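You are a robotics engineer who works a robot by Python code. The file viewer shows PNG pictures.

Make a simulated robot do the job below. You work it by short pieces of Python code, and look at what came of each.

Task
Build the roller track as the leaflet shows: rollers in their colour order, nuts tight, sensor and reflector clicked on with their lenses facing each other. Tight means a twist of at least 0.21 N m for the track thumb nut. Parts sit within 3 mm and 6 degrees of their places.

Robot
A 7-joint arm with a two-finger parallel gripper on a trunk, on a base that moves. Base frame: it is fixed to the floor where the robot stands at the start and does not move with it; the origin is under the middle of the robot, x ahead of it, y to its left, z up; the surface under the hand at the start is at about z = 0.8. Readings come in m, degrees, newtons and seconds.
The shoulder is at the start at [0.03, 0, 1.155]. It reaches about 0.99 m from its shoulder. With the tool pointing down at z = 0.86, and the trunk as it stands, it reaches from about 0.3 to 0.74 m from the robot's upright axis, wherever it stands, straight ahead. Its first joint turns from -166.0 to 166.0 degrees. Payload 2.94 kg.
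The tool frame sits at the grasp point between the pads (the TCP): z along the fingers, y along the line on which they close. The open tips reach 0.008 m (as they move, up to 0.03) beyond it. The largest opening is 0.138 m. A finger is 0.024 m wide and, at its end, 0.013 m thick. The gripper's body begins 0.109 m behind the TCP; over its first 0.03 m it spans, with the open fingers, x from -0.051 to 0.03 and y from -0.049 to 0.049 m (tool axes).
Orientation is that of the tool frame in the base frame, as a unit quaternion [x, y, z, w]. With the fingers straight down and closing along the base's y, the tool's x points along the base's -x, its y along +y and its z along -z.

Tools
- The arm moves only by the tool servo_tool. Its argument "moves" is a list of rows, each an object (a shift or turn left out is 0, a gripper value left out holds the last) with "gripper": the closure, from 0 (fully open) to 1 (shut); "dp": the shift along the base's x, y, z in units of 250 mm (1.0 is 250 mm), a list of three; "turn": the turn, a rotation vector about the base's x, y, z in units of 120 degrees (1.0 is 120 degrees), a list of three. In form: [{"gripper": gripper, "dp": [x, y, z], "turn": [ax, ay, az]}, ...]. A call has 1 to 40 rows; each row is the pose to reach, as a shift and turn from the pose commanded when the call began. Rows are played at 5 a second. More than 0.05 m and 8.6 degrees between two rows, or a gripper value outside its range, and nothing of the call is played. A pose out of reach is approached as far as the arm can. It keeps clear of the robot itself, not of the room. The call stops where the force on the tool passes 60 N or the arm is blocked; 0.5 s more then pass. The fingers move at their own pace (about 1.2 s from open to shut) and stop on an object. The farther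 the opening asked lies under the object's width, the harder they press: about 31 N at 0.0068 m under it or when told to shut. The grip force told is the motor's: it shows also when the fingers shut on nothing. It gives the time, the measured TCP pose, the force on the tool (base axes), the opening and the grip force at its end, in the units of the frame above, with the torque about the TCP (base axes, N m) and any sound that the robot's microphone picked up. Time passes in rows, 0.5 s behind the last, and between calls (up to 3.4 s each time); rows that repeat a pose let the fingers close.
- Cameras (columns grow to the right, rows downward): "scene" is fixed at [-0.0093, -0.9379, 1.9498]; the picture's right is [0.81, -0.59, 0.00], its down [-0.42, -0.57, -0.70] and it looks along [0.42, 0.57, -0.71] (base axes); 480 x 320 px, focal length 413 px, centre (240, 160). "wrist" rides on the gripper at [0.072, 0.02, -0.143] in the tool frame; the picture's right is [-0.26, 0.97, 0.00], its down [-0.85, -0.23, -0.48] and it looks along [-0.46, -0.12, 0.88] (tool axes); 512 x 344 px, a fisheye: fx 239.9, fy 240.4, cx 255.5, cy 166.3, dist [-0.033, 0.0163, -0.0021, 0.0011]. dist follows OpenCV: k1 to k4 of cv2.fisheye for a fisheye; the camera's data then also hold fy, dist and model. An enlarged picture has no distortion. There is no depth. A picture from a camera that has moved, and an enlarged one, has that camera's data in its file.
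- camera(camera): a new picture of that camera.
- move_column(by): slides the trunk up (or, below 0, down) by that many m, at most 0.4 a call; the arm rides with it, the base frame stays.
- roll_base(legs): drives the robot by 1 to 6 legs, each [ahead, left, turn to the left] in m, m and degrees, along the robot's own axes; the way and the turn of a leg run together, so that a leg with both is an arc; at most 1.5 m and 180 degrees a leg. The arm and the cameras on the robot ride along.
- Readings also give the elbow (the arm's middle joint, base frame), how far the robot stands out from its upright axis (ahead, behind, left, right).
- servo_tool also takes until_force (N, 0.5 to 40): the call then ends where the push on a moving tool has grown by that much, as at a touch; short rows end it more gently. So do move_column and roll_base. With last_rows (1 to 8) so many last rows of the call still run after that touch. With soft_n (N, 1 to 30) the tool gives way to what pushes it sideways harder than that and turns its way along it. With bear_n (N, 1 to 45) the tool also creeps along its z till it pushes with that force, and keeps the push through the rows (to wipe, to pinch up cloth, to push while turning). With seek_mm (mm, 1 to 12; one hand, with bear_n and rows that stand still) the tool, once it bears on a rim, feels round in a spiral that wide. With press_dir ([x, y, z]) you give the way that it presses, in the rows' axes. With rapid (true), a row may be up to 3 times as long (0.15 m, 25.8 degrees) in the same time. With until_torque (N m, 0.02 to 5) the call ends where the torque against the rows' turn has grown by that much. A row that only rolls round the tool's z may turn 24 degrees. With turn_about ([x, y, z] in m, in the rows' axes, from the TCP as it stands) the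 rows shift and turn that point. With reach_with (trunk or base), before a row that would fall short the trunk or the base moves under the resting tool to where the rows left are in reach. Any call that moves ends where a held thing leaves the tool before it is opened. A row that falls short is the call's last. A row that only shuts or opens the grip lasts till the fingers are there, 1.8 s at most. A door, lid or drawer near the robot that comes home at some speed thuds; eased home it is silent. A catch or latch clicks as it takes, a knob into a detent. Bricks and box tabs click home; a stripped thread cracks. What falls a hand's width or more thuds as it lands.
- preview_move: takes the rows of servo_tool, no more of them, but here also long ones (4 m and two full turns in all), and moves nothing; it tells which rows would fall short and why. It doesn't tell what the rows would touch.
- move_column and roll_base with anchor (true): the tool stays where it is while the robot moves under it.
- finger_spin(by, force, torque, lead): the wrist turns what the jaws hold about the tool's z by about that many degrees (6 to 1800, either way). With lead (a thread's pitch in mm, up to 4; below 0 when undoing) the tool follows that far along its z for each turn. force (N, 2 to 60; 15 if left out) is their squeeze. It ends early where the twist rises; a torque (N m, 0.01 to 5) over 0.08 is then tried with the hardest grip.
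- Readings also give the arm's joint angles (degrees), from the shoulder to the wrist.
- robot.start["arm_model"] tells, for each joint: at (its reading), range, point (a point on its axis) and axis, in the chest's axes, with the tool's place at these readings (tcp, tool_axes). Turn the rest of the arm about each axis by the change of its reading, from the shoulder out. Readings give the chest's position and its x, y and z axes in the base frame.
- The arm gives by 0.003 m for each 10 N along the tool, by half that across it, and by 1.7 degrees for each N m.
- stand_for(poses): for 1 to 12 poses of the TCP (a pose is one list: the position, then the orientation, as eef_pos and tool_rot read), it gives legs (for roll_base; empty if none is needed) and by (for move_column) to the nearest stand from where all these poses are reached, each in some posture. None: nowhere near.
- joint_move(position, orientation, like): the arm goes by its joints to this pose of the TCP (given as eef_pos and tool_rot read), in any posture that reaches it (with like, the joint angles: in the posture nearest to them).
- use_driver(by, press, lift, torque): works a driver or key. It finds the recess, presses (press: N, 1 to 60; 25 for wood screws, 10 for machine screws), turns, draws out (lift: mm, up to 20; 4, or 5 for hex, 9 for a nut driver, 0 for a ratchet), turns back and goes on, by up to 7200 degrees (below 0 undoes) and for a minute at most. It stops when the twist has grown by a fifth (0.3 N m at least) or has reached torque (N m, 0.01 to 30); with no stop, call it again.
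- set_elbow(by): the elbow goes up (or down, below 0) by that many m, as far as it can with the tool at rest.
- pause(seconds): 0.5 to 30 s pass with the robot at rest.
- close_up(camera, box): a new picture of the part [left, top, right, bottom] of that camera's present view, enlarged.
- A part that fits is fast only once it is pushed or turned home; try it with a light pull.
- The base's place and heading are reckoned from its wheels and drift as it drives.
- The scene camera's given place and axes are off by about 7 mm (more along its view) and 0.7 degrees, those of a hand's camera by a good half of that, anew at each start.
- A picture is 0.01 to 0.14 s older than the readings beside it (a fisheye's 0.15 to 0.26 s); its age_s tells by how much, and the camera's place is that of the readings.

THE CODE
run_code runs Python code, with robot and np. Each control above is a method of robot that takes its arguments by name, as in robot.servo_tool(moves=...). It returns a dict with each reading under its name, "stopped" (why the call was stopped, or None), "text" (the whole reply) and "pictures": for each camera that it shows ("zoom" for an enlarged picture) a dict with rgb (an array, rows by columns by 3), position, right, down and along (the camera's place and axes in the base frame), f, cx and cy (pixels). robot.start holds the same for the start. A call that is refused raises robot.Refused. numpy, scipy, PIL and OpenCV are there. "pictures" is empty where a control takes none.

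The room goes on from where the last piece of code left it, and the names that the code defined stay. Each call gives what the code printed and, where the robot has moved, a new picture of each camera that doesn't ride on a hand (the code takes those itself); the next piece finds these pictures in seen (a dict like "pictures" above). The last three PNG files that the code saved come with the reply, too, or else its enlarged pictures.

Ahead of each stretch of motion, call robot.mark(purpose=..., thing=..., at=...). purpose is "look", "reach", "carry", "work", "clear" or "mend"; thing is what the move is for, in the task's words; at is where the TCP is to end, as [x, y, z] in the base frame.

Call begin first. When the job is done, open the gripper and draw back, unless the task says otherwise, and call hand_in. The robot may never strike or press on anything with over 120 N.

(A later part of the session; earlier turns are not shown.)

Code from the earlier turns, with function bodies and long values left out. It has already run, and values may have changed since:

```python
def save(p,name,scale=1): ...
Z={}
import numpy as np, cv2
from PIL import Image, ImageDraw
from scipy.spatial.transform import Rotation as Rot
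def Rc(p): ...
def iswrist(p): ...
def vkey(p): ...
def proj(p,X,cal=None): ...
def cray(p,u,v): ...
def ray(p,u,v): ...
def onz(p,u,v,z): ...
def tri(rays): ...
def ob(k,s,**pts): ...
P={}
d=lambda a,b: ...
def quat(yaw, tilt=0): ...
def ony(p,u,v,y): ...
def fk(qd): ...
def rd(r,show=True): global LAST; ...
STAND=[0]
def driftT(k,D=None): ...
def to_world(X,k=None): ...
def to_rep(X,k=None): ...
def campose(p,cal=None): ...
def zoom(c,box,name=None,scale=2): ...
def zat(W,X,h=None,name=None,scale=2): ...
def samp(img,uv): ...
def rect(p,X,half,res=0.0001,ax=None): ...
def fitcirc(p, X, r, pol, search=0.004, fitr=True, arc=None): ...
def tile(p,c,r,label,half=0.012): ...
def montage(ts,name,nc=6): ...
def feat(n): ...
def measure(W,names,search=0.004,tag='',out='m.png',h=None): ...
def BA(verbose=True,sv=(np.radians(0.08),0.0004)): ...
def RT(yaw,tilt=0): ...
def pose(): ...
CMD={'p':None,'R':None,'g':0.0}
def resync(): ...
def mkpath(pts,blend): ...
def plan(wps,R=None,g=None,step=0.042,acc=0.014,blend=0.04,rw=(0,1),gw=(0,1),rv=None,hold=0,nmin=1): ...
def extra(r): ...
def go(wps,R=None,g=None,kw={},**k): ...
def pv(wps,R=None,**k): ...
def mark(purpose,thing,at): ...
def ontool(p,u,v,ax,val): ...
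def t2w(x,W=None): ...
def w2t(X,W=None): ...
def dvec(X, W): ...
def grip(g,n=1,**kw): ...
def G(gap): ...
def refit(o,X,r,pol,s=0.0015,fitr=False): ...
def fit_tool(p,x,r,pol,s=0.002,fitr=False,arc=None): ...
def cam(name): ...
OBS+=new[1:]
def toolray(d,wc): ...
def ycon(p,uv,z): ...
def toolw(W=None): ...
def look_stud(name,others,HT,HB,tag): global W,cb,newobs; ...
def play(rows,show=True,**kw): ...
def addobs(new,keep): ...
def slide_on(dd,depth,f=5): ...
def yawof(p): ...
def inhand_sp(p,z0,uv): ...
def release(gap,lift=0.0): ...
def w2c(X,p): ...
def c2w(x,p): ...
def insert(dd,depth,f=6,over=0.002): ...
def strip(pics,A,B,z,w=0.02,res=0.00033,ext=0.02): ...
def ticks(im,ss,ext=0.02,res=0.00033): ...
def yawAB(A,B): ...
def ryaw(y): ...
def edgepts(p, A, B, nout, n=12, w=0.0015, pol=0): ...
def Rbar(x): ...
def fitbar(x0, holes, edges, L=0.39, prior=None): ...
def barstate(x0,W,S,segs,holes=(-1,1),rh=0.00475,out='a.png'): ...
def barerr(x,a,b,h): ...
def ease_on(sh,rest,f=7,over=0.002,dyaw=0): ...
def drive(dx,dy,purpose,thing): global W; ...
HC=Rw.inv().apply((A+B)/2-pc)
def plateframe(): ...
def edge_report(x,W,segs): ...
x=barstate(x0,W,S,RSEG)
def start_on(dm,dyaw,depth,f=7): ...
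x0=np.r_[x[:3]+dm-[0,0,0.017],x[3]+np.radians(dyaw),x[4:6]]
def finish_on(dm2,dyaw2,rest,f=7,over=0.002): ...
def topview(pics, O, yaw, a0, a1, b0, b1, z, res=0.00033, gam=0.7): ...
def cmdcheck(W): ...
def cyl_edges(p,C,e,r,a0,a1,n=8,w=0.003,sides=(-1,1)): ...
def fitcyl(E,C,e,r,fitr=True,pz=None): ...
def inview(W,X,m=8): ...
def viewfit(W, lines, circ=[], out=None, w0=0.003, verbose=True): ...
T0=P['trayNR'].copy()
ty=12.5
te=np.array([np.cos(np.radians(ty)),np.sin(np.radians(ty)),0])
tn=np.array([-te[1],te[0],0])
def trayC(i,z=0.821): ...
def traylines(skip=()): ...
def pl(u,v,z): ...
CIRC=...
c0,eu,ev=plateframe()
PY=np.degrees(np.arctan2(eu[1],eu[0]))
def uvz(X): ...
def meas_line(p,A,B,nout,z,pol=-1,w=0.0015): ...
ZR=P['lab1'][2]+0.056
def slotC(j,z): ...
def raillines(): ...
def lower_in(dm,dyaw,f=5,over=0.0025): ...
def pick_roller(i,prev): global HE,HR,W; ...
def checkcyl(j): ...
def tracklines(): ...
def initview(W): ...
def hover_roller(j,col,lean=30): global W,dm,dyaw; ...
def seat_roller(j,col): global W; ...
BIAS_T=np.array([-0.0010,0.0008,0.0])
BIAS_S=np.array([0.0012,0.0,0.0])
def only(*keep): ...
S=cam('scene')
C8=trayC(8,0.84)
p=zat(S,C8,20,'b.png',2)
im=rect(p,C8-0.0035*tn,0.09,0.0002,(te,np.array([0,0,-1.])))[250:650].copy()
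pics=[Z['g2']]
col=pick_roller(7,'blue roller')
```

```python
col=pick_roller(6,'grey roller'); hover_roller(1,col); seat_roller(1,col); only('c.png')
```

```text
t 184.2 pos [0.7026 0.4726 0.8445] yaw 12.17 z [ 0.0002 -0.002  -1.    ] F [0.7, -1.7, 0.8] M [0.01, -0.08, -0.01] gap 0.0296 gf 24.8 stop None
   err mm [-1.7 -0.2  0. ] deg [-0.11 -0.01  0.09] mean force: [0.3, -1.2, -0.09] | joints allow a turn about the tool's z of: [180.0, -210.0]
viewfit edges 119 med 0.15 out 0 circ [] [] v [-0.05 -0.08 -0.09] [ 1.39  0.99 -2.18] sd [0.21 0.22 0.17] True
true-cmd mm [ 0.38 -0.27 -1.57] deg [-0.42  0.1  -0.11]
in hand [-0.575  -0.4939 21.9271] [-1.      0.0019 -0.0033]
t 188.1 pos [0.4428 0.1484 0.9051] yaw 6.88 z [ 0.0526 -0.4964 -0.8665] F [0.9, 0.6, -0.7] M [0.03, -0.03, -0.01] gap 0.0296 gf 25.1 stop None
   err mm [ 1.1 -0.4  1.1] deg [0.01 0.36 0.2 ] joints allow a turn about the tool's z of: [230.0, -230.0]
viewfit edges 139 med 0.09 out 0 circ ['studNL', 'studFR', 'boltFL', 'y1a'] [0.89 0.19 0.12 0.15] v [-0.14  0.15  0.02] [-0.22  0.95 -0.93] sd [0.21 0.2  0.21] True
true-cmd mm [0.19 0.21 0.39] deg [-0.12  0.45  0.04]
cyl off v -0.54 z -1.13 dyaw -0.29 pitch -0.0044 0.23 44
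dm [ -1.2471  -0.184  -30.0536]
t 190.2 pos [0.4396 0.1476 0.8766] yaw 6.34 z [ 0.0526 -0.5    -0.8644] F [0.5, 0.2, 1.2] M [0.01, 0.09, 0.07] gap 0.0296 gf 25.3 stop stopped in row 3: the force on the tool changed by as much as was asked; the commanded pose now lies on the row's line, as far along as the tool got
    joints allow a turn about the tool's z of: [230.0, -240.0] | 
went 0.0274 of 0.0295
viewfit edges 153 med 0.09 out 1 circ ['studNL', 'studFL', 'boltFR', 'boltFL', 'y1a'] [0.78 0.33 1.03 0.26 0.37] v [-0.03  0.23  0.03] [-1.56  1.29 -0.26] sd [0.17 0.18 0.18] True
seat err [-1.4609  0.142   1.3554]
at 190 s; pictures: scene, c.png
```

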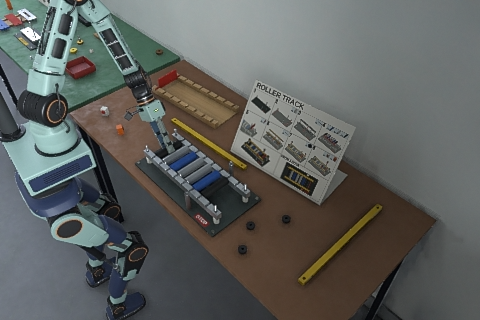

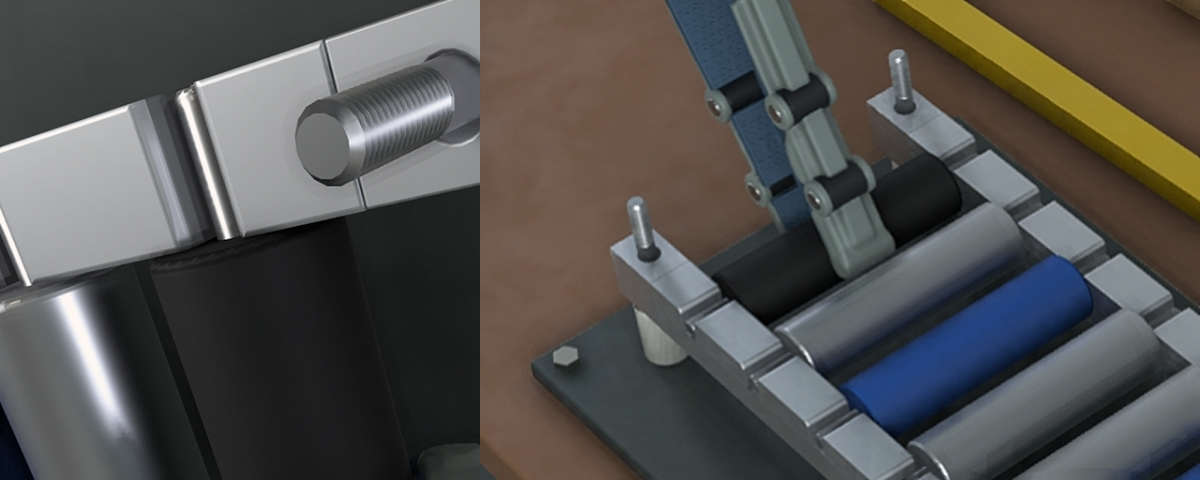

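```python
zt=CMD['R'].apply([0,0,1])
C8=trayC(8,0.8745)-0.0005*tn
Rn=RT(ryaw(ty)); tg=to_rep(C8)+BIAS_T
up=CMD['p']-zt*((0.965-CMD['p'][2])/-zt[2])
wps=[up,tg+[0,0,0.09],tg]; kw_=dict(rw=(0.1,0.7),blend=0.05,g=G(0.028),gw=(0.3,0.7))
r=pv(wps,Rn,**kw_); assert 'every row' in r['text']
mark('clear','black roller',up); release(0.0368)
mark('reach','stop plate',tg)
rows=plan(wps,Rn,**kw_); rows+=[dict(rows[-1],gripper=1.0)]*2
r=play(rows)
W=cam('wrist'); ok=viewfit(W,traylines(),out='a.png'); cmdcheck(W)
HR=w2t(trayC(8,0.8175)-0.0005*tn,W); print(HR*1e3)
zat(W,t2w([0.06,0,0.04],W),45,'b.png',1.5)
S=cam('scene'); zoom('scene',[135,135,255,220],'c.png',3)
```

```text
every row is in reach
t 195.6 pos [0.685  0.5715 0.8737] yaw 11.93 z [ 0.0002 -0.002  -1.    ] F [-0.1, 1.5, 0.7] M [0.0, -0.03, -0.01] gap 0.0081 gf 30.6 stop None
   err mm [ 1.6  1.3 -0.8] deg [-0.11 -0.01 -0.15] mean force: [0.05, -0.4, 0.0] | joints allow a turn about the tool's z of: [170.0, -210.0]
viewfit edges 84 med 0.03 out 0 circ [] [] v [0.25 0.06 0.01] [3.03 0.3  2.66] sd [0.26 0.2  0.41] True
true-cmd mm [ 2.01 -0.04  1.35] deg [-0.01  0.08 -0.25]
[ 1.0592 -0.5389 58.3546]
at 196 s; pictures: scene, a.png, b.png, c.png
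```

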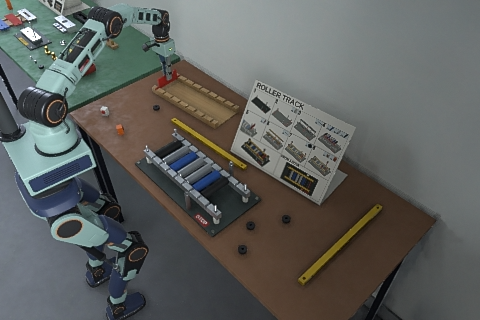

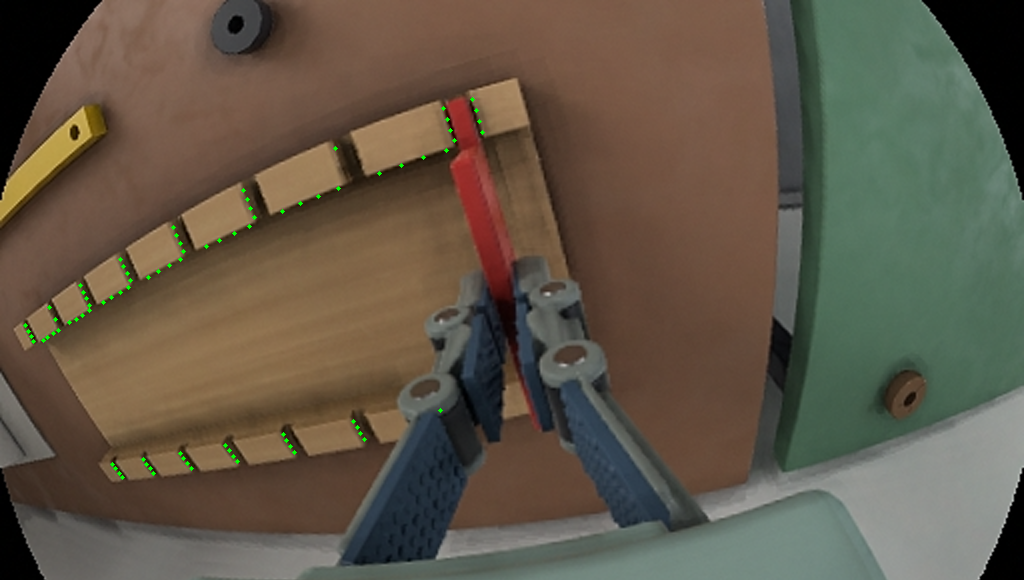

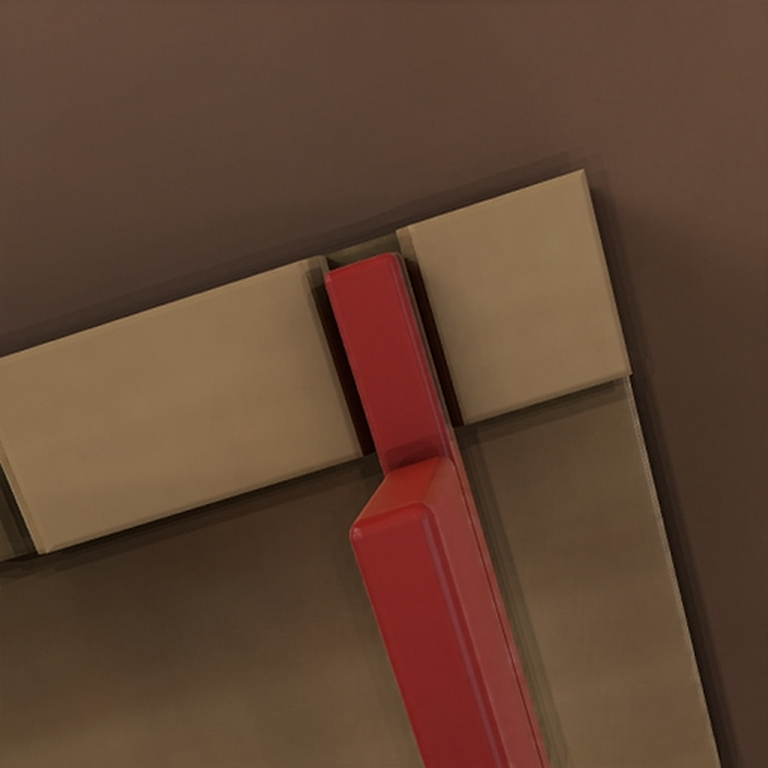

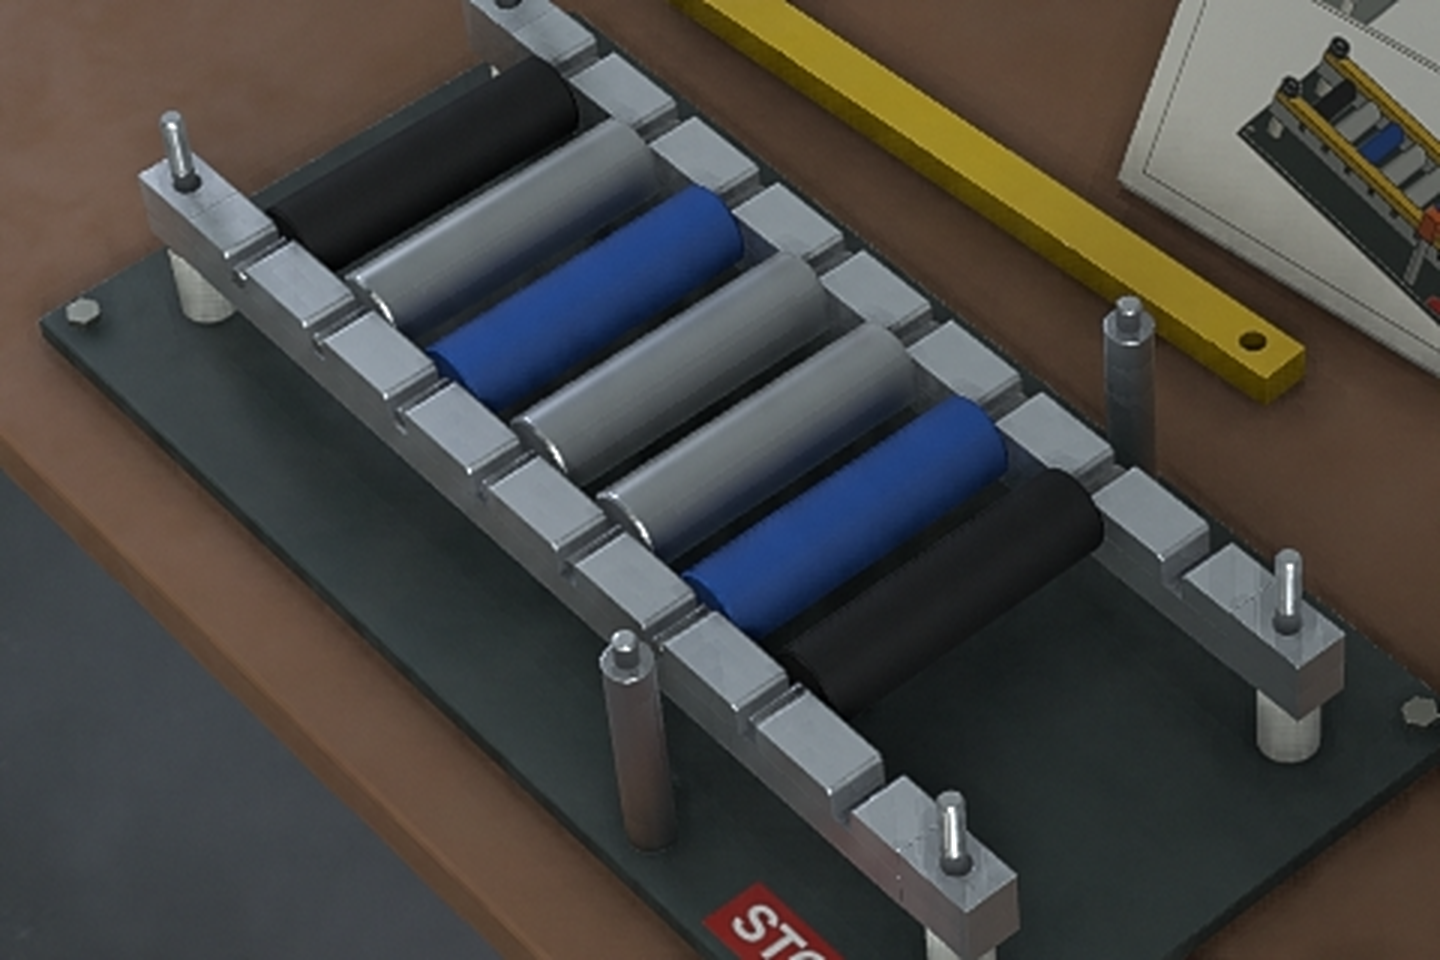

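```python
HR[1]=-0.0002
Rn=RT(ryaw(PY)+0.1); tg=to_rep(slotC(8,ZR+0.008))-Rn.apply(HR)+BIAS_S
wps=[CMD['p']+[0,0,0.125],tg+[0,0,0.07],tg]; kw_=dict(rw=(0.15,0.85),blend=0.06)
r=pv(wps,Rn,**kw_); assert 'every row' in r['text']
mark('carry','stop plate',tg-[0,0,0.019])
r=go(wps,Rn,**kw_)
W=cam('wrist'); ok=viewfit(W,tracklines(),CIRC,out='a.png'); cmdcheck(W)
ZF=ZR-0.0115
dm=slotC(8,ZF)-t2w(HR,W); print(dm*1e3,PY-yawof(W))
p1=zat(W,t2w(HR+[0.06,0,-0.01],W),40)
zb=t2w(HR,W)[2]+0.011
Image.fromarray(topview([p1],c0,PY,-0.085,-0.035,-0.185,-0.125,zb,0.0001)).save('b.png')
S=cam('scene'); zat(S,slotC(8,0.88),name='c.png')
```

```text
every row is in reach
t 201.0 pos [ 0.4784 -0.1666  0.9282] yaw 6.42 z [-0.0017 -0.0061 -1.    ] F [0.4, 0.0, -0.6] M [0.02, 0.01, -0.01] gap 0.0081 gf 31.4 stop None
   err mm [-0.8  1.2 -1. ] deg [-0.35  0.09 -0.14] joints allow a turn about the tool's z of: [260.0, -150.0]
viewfit edges 156 med 0.05 out 1 circ ['boltNR', 'boltFR', 'nut1', 'nut2', 'nut3'] [0.11 0.47 0.13 0.1  0.23] v [-0.07  0.15  0.03] [-0.07  0.07  0.76] sd [0.28 0.18 0.16] True
true-cmd mm [-0.96  0.37 -0.95] deg [-0.58  0.33 -0.31]
[  0.0922   0.2205 -18.568 ] 0.20367183765875652
at 201 s; pictures: scene, a.png, b.png, c.png
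```

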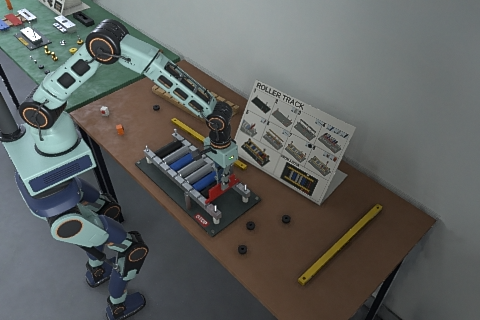

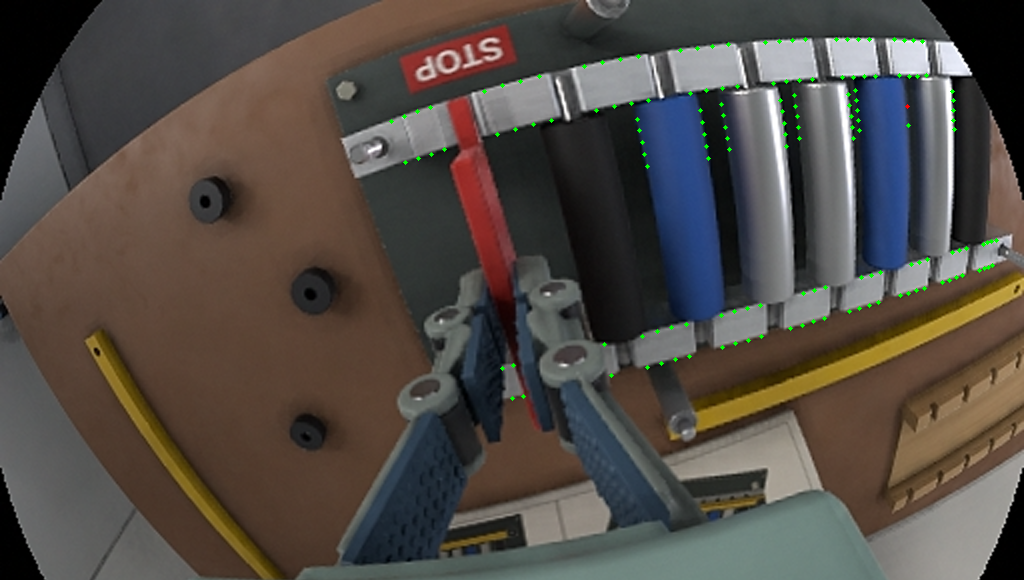

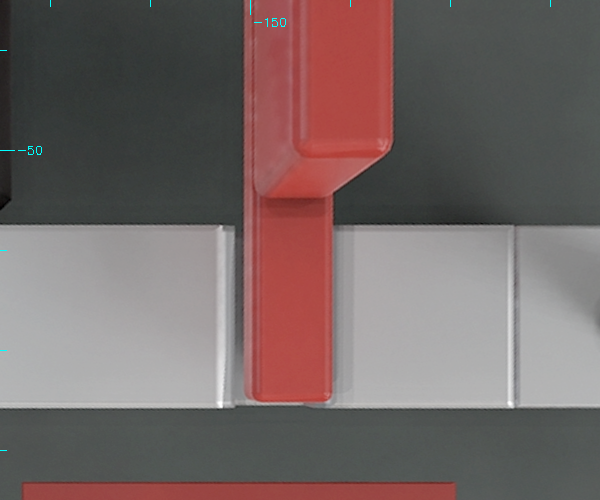

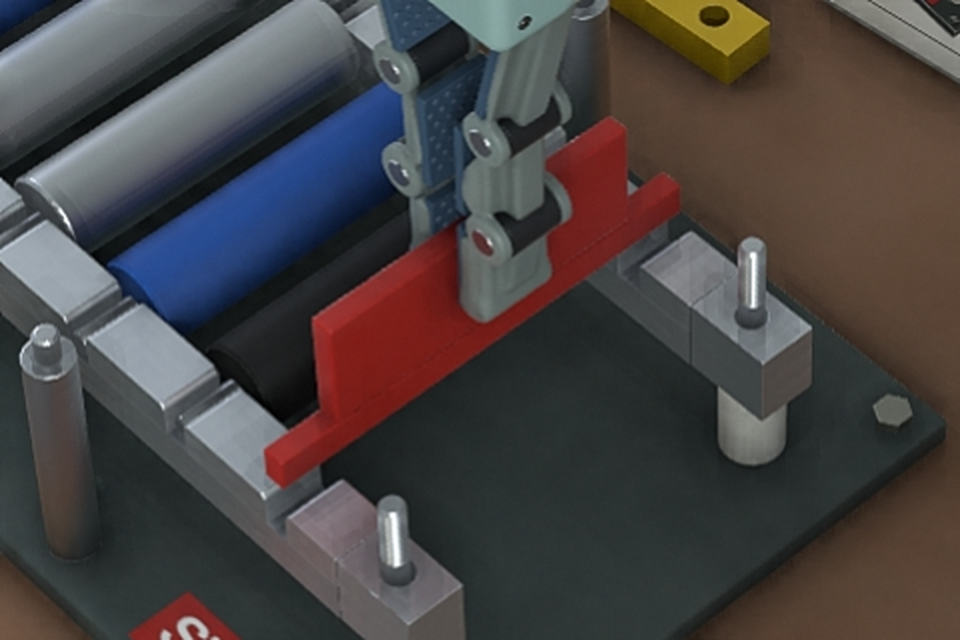

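```python
dm=np.r_[(0.0004*eu)[:2],dm[2]]
r=lower_in(dm,0.15)
W=cam('wrist'); ok=viewfit(W,tracklines(),CIRC); print((t2w(HR,W)-slotC(8,ZF))*1e3)
p1=zat(W,t2w(HR+[0.06,0,-0.01],W),40)
Image.fromarray(topview([p1],c0,PY,-0.085,-0.035,-0.185,-0.125,ZR,0.0001)).save('b.png')
S=cam('scene'); zat(S,slotC(8,0.87),name='c.png')
```

```text
t 202.3 pos [ 0.4785 -0.1687  0.908 ] yaw 6.65 z [ 0.  0. -1.] F [-1.2, 1.5, 0.1] M [0.11, 0.05, -0.09] gap 0.0081 gf 30.8 stop None
   err mm [-1.1 -1.  -0.1] deg [-0.    0.   -0.06] joints allow a turn about the tool's z of: [270.0, -150.0]
went 0.0212 of 0.0186
viewfit edges 148 med 0.04 out 1 circ ['studNR', 'boltNR', 'boltFR', 'nut1', 'nut3'] [0.1  0.09 1.03 0.3  0.14] v [-0.02  0.16  0.05] [-0.1   0.35  2.65] sd [0.24 0.19 0.12] True
[-0.5626 -0.9318 -0.7945]
at 202 s; pictures: scene, b.png, c.png
```

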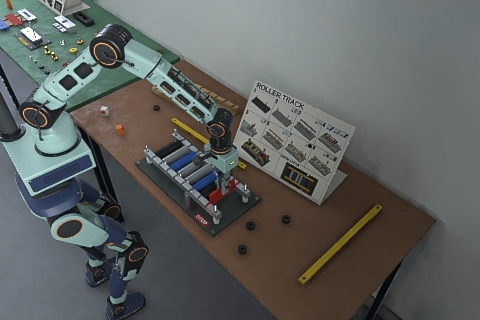

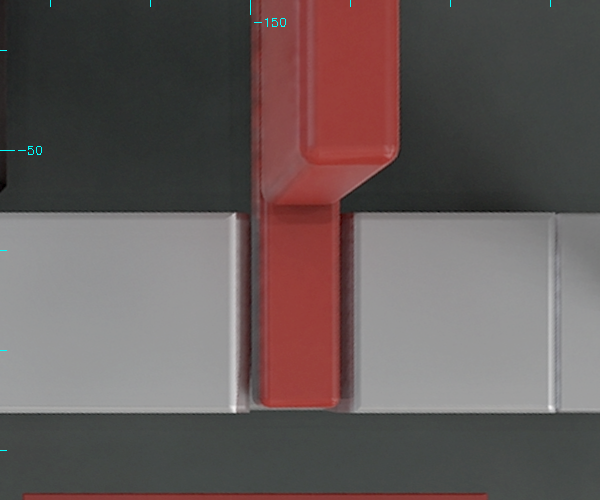

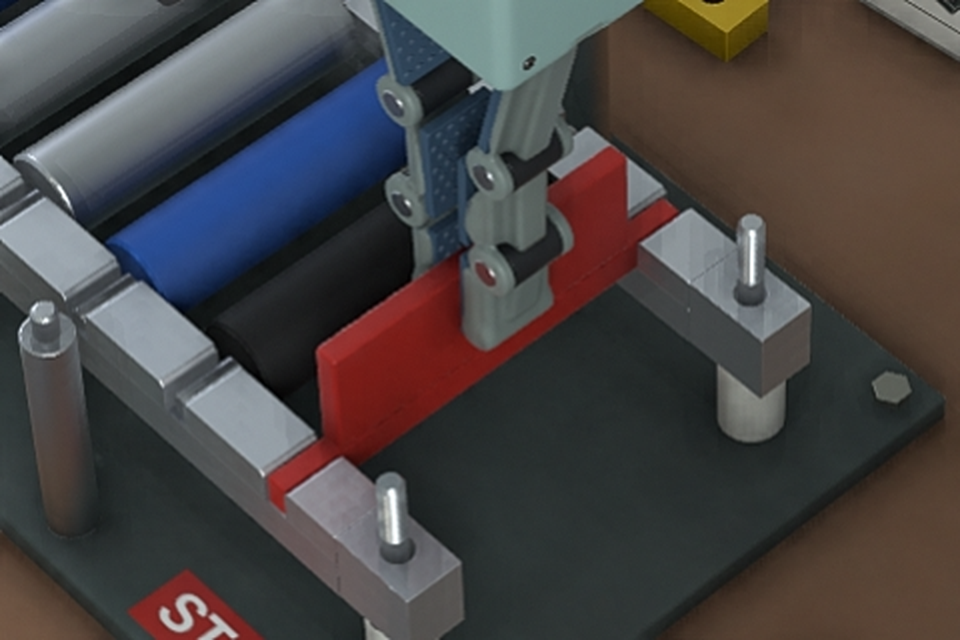

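```python
ZT=P['sp1'][2]-0.030; print(ZT,P['y1a'],P['y1b'])
C=(P['y1a']+P['y1b'])/2; Rn=RT(ryaw(yawAB(P['y1a'],P['y1b'])))
tg=to_rep(np.r_[C[:2],ZT+0.0305+0.004])+[0,0,0.0005]
up=CMD['p']+[0,0,0.075]
wps=[up,tg+[0,0,0.13],tg]; kw_=dict(rw=(0.12,0.8),blend=0.05,g=G(0.036),gw=(0.2,0.6))
r=pv(wps,Rn,**kw_); assert 'every row' in r['text']
mark('clear','stop plate',up); release(0.018)
mark('reach','yellow bar',tg)
rows=plan(wps,Rn,**kw_); rows+=[dict(rows[-1],gripper=G(0.008))]*2
r=play(rows)
W=cam('wrist'); save(W,'b.png',2)
S=cam('scene'); nS=measure(S,['y1a','y1b'],0.003,'s2','a.png'); zat(S,slotC(8,0.87),name='c.png')
```

```text
0.796973559680784 [0.574  0.3251 0.8108] [ 0.6448 -0.0584  0.8108]
every row is in reach
t 208.8 pos [0.6062 0.1321 0.8309] yaw -79.70 z [-0.0072  0.0008 -1.    ] F [-0.3, -0.5, -0.3] M [0.01, -0.01, 0.0] gap 0.0203 gf 31.0 stop None
   err mm [-1.1  0.3 -1.1] deg [0.05 0.41 0.26] mean force: [-0.01, -0.1, 0.31] | joints allow a turn about the tool's z of: [150.0, -280.0]
y1a d [-1.5  -0.17] r 4.66 e 0.05
y1b d [-0.97 -0.24] r 4.74 e 0.06
at 209 s; pictures: scene, b.png, a.png, c.png
```

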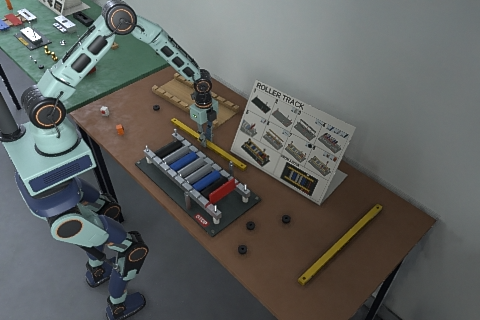

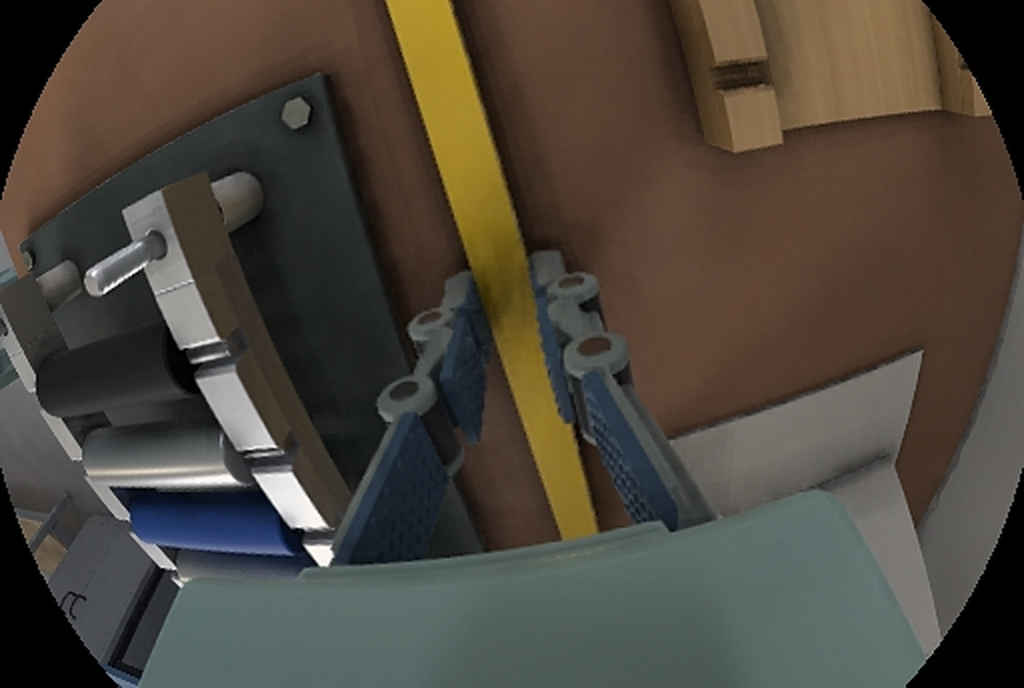

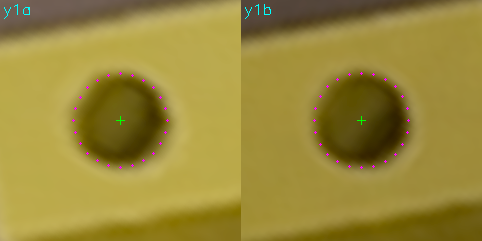

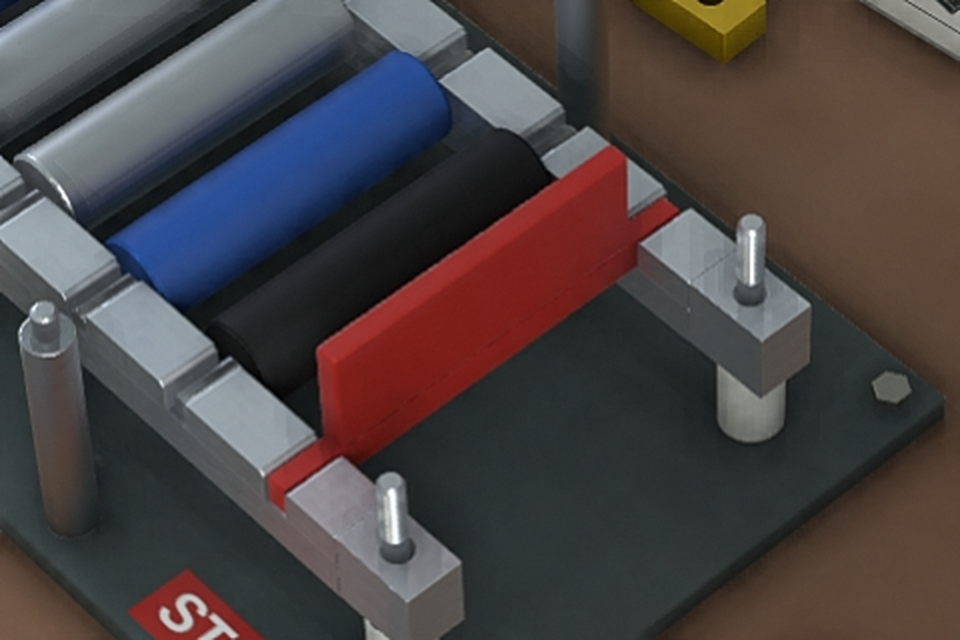

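```python
CIRC=[n for n in CIRC if n not in('y1a','y1b')]
def carry_bar(na,nb,sa,sb,via,lift=0.125):
    global W,S,HC,x0,x,YH
    A=onz(nS[0][0],nS[0][2],nS[0][3],P[na][2]); B=onz(nS[1][0],nS[1][2],nS[1][3],P[na][2])
    pc=to_world(CMD['p']); Rw=Rot.from_matrix(driftT(STAND[0])[0])*CMD['R']
    HC=Rw.inv().apply((A+B)/2-pc); dy=yawAB(A,B)-yawAB(P[na],P[nb]); print('bar top centre in tool',HC,dy)
    YH=0.013
    Cs=(P[sa]+P[sb])/2; Rn=RT(ryaw(yawAB(P[sa],P[sb]))-dy)
    tg=to_rep(Cs+[0,0,0.012+YH])-Rn.apply(HC); print(tg)
    wps=[CMD['p']+[0,0,lift]]+via+[tg+[0,0,0.022],tg]
    kw_=dict(rw=(0.25,0.8),blend=0.03,step=0.033,acc=0.01)
    r=pv(wps,Rn,**kw_); assert 'every row' in r['text']
    mark('carry','yellow bar',tg-[0,0,0.042])
    r=go(wps,Rn,**kw_); print(LAST['joint angles'])
    W=cam('wrist'); S=cam('scene')
    ok=viewfit(W,tracklines(),CIRC,out='b.png'); cmdcheck(W)
    x0=np.r_[t2w(HC,W),np.radians(yawAB(P[sa],P[sb])),0,0]
    x=barstate(x0,W,S,YSEG); print(x0[:3])
    return barerr(x,sa,sb,YH)
YSEG=[(-0.10,-0.07,(-1,1)),(-0.06,-0.03,(-1,1)),(0.07,0.1,(-1,1)),(0.115,0.14,(-1,1))]
dm,dyaw=carry_bar('y1a','y1b','studFL','studFR',[])
zoom('scene',[155,115,275,205],'c.png',2)
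```

```text
bar top centre in tool [ 0.     -0.0013  0.0211] 0.07140560844953825
[ 0.527  -0.0073  0.9393]
every row is in reach
t 211.7 pos [ 0.5273 -0.0065  0.9374] yaw -83.51 z [-0.007  -0.0018 -1.    ] F [0.8, 0.0, -1.5] M [0.01, -0.02, 0.0] gap 0.0203 gf 30.8 stop None
   err mm [ 0.3  0.8 -1.9] deg [-0.1   0.4   0.08] joints allow a turn about the tool's z of: [170.0, -270.0]
[14.4, 35.3, -22.3, 102.4, 17.4, 46.1, 39.0]
viewfit edges 108 med 0.05 out 0 circ ['boltFR'] [0.1] v [-0.05 -0.02 -0.01] [-0.07 -0.06  1.78] sd [0.36 0.35 0.34] True
true-cmd mm [-0.06  0.84  1.1 ] deg [-0.11  0.54  0.17]
n edge 18 hole res [-0.1 -0.  -0.1  0.1  0.1  0.1] edge rms 2.07 wscale 0.004 sd [0.09 0.18 0.21] [0.025 0.037 0.3  ]
centre [ 0.53   -0.0064  0.9187] yaw -83.037 pitch -0.033 roll -0.004
[ 0.5287 -0.0057  0.9193]
studFL [ -0.79   0.02 -12.36] studFR [ -1.26  -0.2  -12.57] dyaw -0.073
at 212 s; pictures: scene, b.png, a.png, c.png
```

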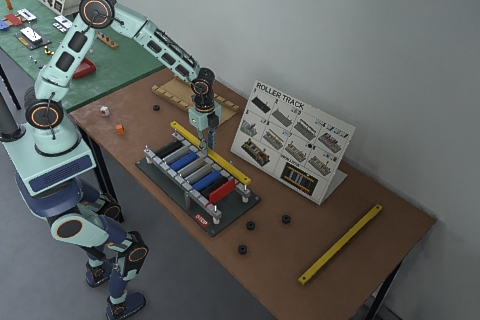

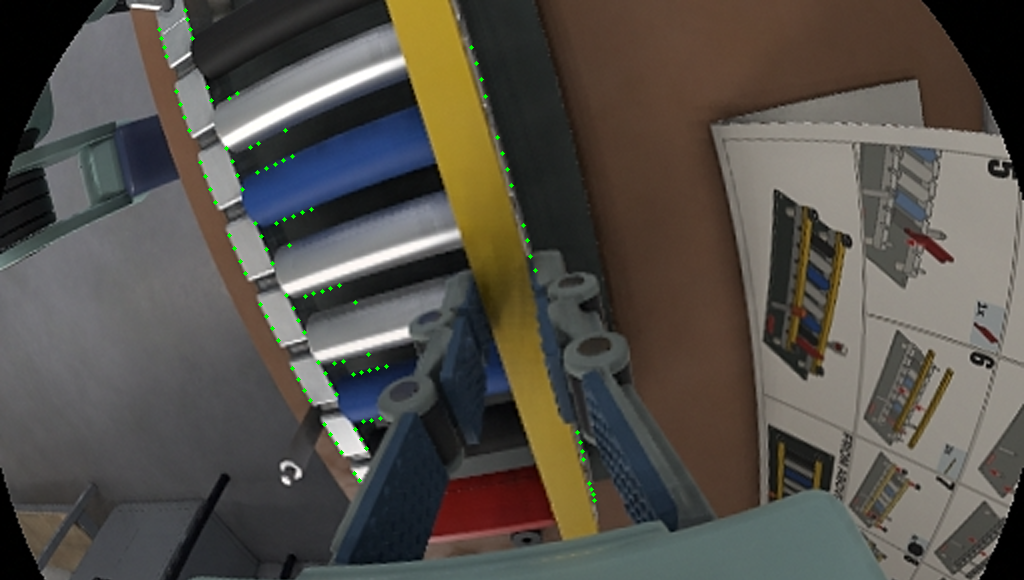

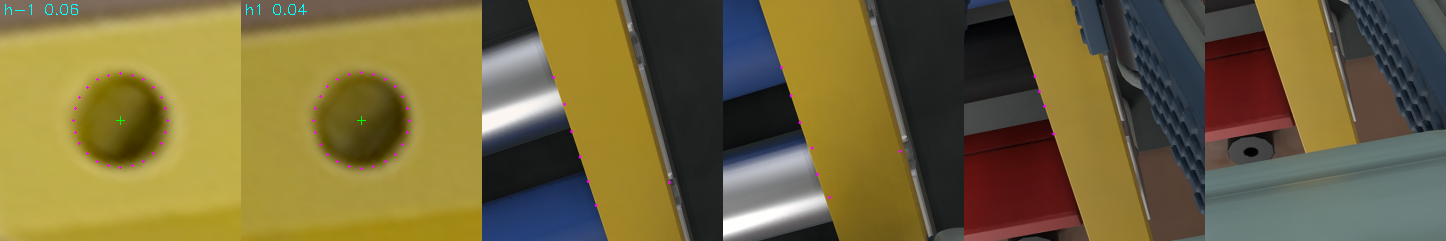

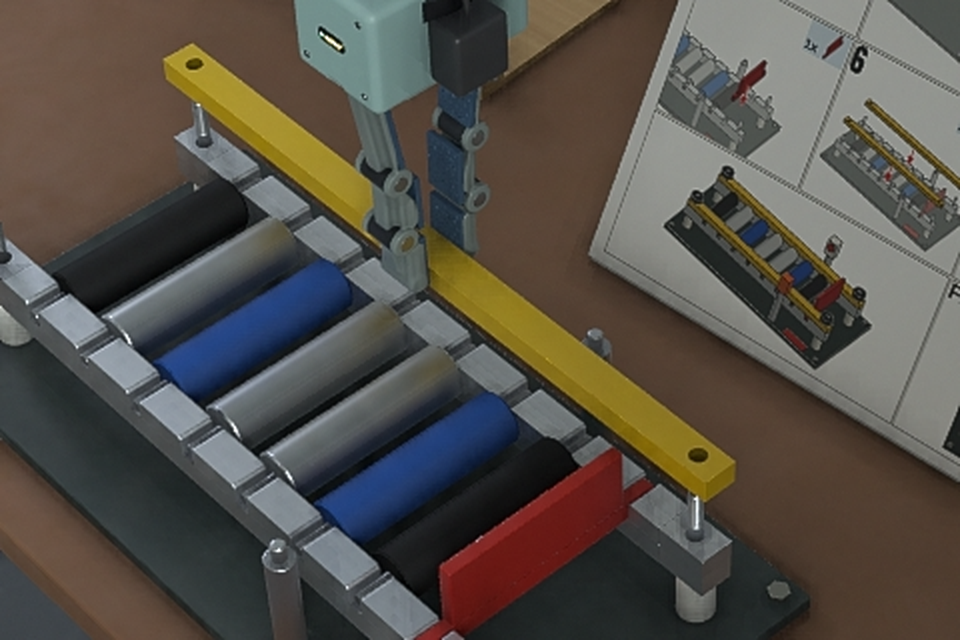

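```python
_edgepts=edgepts
def yedge(p,*a,**k):
    if 'yel' not in p:
        f=p['rgb'].astype(float); y=np.clip(np.minimum(f[...,0],f[...,1]*1.2)-f[...,2],0,255); p['yel']=np.dstack([y,y,y])
    return _edgepts(dict(p,rgb=p['yel']),*a,**k)
def ybarstate(x0):
    global edgepts
    edgepts=yedge
    try: return barstate(x0,W,S,YSEG)
    finally: edgepts=_edgepts
x=ybarstate(x0); dm,dyaw=barerr(x,'studFL','studFR',YH)
```

```text
n edge 48 hole res [-0.  -0.1 -0.2 -0.   0.3  0.2] edge rms 0.24 wscale 0.056 sd [0.03 0.13 0.14] [0.015 0.034 0.3  ]
centre [ 0.5303 -0.0059  0.9181] yaw -83.008 pitch 0.002 roll -0.013
studFL [ -1.01  -0.48 -11.9 ] studFR [ -1.67  -0.72 -11.87] dyaw -0.102
at 212 s; pictures: a.png
```

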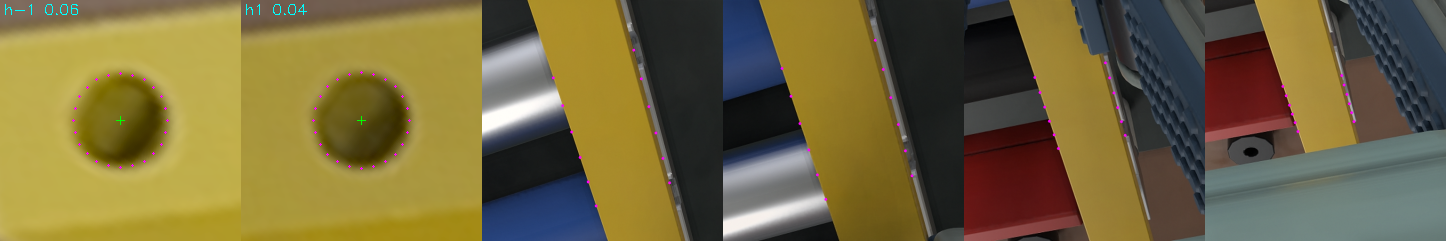

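```python
def ybarstate(x0,out='a.png'):
    ts=[];H=[]; R=Rbar(x0)
    for sg in (-1,1):
        X=x0[:3]+R@[sg*0.195,0,0]; p=zat(S,X); c,r,e=fitcirc(p,X,0.00475,1,0.004)
        if e<0.1: H.append((p,*proj(p,c),sg))
        ts.append(tile(p,c,r,'h%d %.2f'%(sg,e)))
    x,f,sd=fitbar(x0,H,[]); pics={}
    for w in [0.0025,0.0008]:
        R=Rbar(x);E=[]
        for (a,b,sides) in YSEG:
            if (a,b) not in pics: pics[(a,b)]=zat(W,x[:3]+R@[(a+b)/2,0,0],35)
            p=pics[(a,b)]
            for s_ in sides:
                z=-YH if s_>0 else 0
                E+=[(p,uv,s_*0.01,z) for uv in yedge(p,x[:3]+R@[a,s_*0.01,z],x[:3]+R@[b,s_*0.01,z],R[:,1]*s_,6,w,-1)]
        x,f,sd=fitbar(x0,H,E)
    print('n edge',len(E),'hole res',np.round(f[:3*len(H)],1),'edge rms %.2f'%np.sqrt(np.mean(f[3*len(H):-4]**2)),'wscale %.3f'%x[6],'centre',x[:3],'yaw %.3f pitch %.3f'%tuple(np.degrees(x[3:5])))
    montage(ts,out); return x
x=ybarstate(x0); dm,dyaw=barerr(x,'studFL','studFR',YH)
if abs(x[6])<0.035 and np.linalg.norm(dm[:2])<0.002:
    r=start_on(dm,dyaw,0.017)
    W=cam('wrist'); S=cam('scene'); ok=viewfit(W,tracklines(),CIRC); cmdcheck(W)
    x0=np.r_[x[:3]+dm-[0,0,0.017],x[3]+np.radians(dyaw),x[4:6]]
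    zoom('scene',[155,115,275,205],'c.png',2)
    x2=ybarstate(x0); dm2,dyaw2=barerr(x2,'studFL','studFR',YH)
```

```text
n edge 47 hole res [-0.2 -0.4 -0.6  0.2  0.4  0.4] edge rms 0.25 wscale 0.011 centre [ 0.53   -0.0063  0.9186] yaw -83.011 pitch -0.022
studFL [ -0.73  -0.01 -12.34] studFR [ -1.38  -0.25 -12.48] dyaw -0.099
t 213.4 pos [ 0.5277 -0.0069  0.9099] yaw -83.51 z [-0.007  -0.0018 -1.    ] F [0.4, -0.9, -1.0] M [0.01, 0.0, 0.0] gap 0.0203 gf 30.4 stop None
   err mm [ 1.7  0.5 -0. ] deg [-0.1   0.4   0.18] joints allow a turn about the tool's z of: [170.0, -270.0]
went in 0.0170
viewfit edges 102 med 0.07 out 0 circ [] [] v [-0.06 -0.02  0.03] [-0.99 -0.04  0.92] sd [0.44 0.35 0.41] True
true-cmd mm [-0.45  0.78  1.11] deg [-0.08  0.59  0.19]
n edge 46 hole res [ 0. -0. -0.] edge rms 0.12 wscale 0.003 centre [ 0.5286 -0.0065  0.8904] yaw -83.045 pitch -0.191
studFL [ 0.47  0.24 16.47] studFR [ 0.06  0.03 15.18] dyaw -0.065
at 213 s; pictures: scene, c.png, a.png
```

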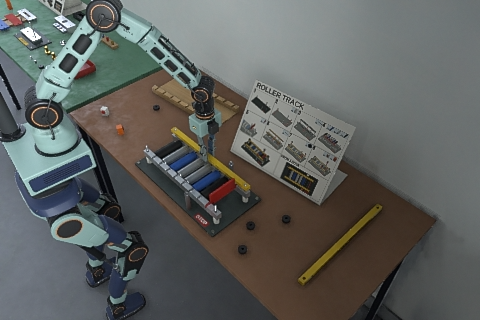

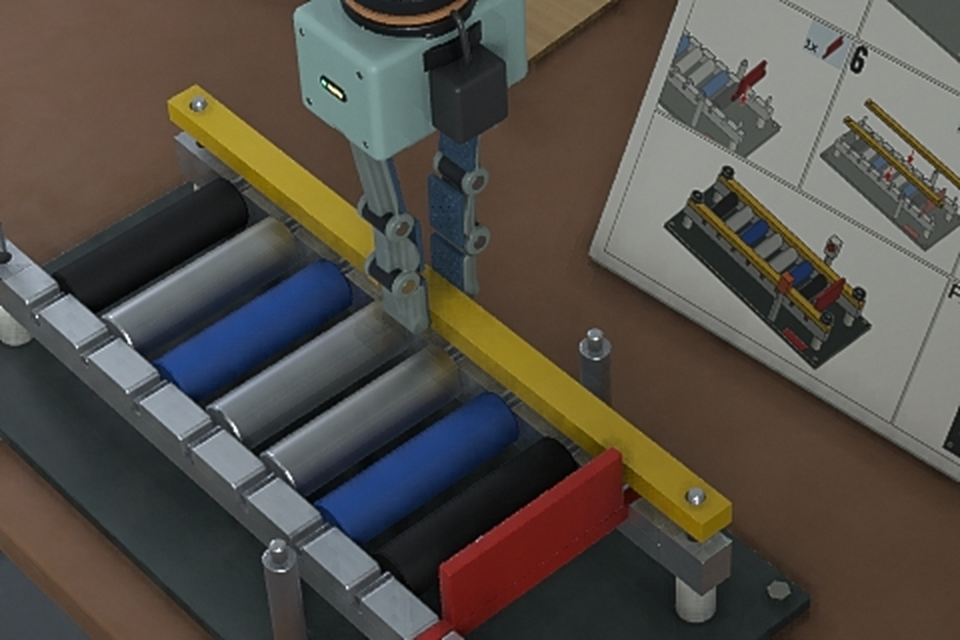

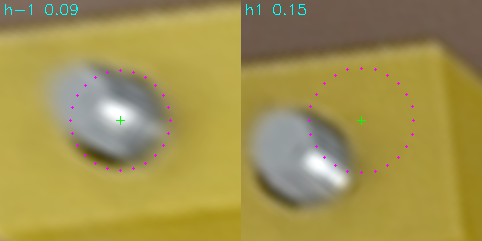

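```python
r=finish_on(np.array([0.0002,0,0]),0,P['studFL'][2]-ZR-0.016,f=5)
S=cam('scene'); ts=[cv2.resize(zat(S,X,14)['rgb'],(480,320)) for X in (pl(0.067,0.185,0.87),pl(0.067,0,0.87),pl(0.067,-0.185,0.87))]; montage(ts,'c.png')
```

```text
t 214.9 pos [ 0.5258 -0.0059  0.8965] yaw -83.51 z [-0.007  -0.0018 -1.    ] F [-0.6, 1.5, 2.1] M [0.02, 0.02, -0.05] gap 0.0203 gf 31.1 stop stopped in row 2: the force on the tool changed by as much as was asked; the commanded pose now lies on the row's line, as far along as the tool got
    joints allow a turn about the tool's z of: [170.0, -270.0] | 
went 0.0134 of 0.0143
at 215 s; pictures: scene, c.png
```

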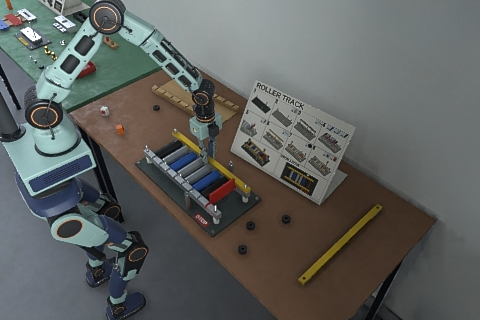

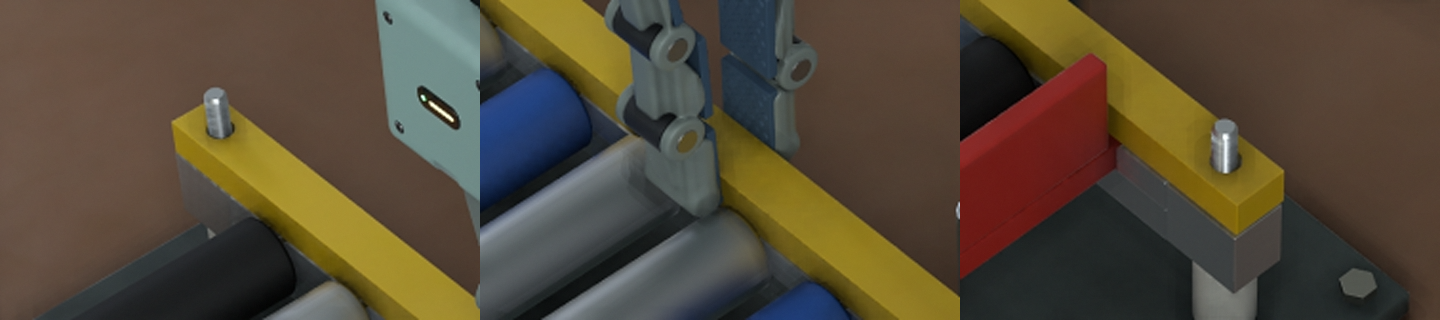

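```python
mark('clear','yellow bar',CMD['p']+[0.02,-0.01,0.11])
release(0.028,0.001)
go([CMD['p']+[0,0,0.06],CMD['p']+[0.02,-0.01,0.11]],RT(-50),g=G(0.036),rw=(0.25,1),gw=(0.2,1))
S=cam('scene'); ts=[cv2.resize(zat(S,X,14)['rgb'],(480,320)) for X in (pl(0.067,0.185,0.87),pl(0.067,0,0.87),pl(0.067,-0.185,0.87))]; montage(ts,'b.png')
drive(0.0,-0.48,'reach','yellow bar')
save(W,'a.png',2)
newobs=measure(W,['y2a','y2b','nut1','nut2','nut3'],0.009,'w17','c.png')
```

```text
t 217.9 pos [ 0.5453 -0.0176  1.0071] yaw -50.31 z [-0.0036  0.0017 -1.    ] F [0.2, 0.1, 0.0] M [-0.03, 0.0, 0.0] gap 0.0363 gf 0.0 stop None
   err mm [-0.9 -0.2 -0.4] deg [ 0.1   0.21 -0.31] joints allow a turn about the tool's z of: [200.0, -230.0]
t 222.6 pos [ 0.5463 -0.5127  1.0091] yaw -50.82 z [-0.0054  0.0026 -1.    ] F [-0.1, -0.4, 0.2] M [0.01, -0.01, 0.02] gap 0.0363 gf 0.1 stop None
 [0.0748, -0.2436, 0.1] [0.0771, -0.2462, 1.1548] [[1.0, 0.0029, 0.0], [-0.0029, 1.0, 0.0004], [0.0, -0.0004, 1.0]]
y2a d [-0.42 -0.75] r 4.77 e 0.03
y2b d [-0.68 -1.17] r 4.76 e 0.04
nut1 d [-3.3  -8.97] r 4.14 e 0.16
nut2 d [-0.06 -0.85] r 4.38 e 0.03
nut3 d [ 3.9  -1.39] r 4.08 e 0.14
at 223 s; pictures: scene, b.png, a.png, c.png
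```

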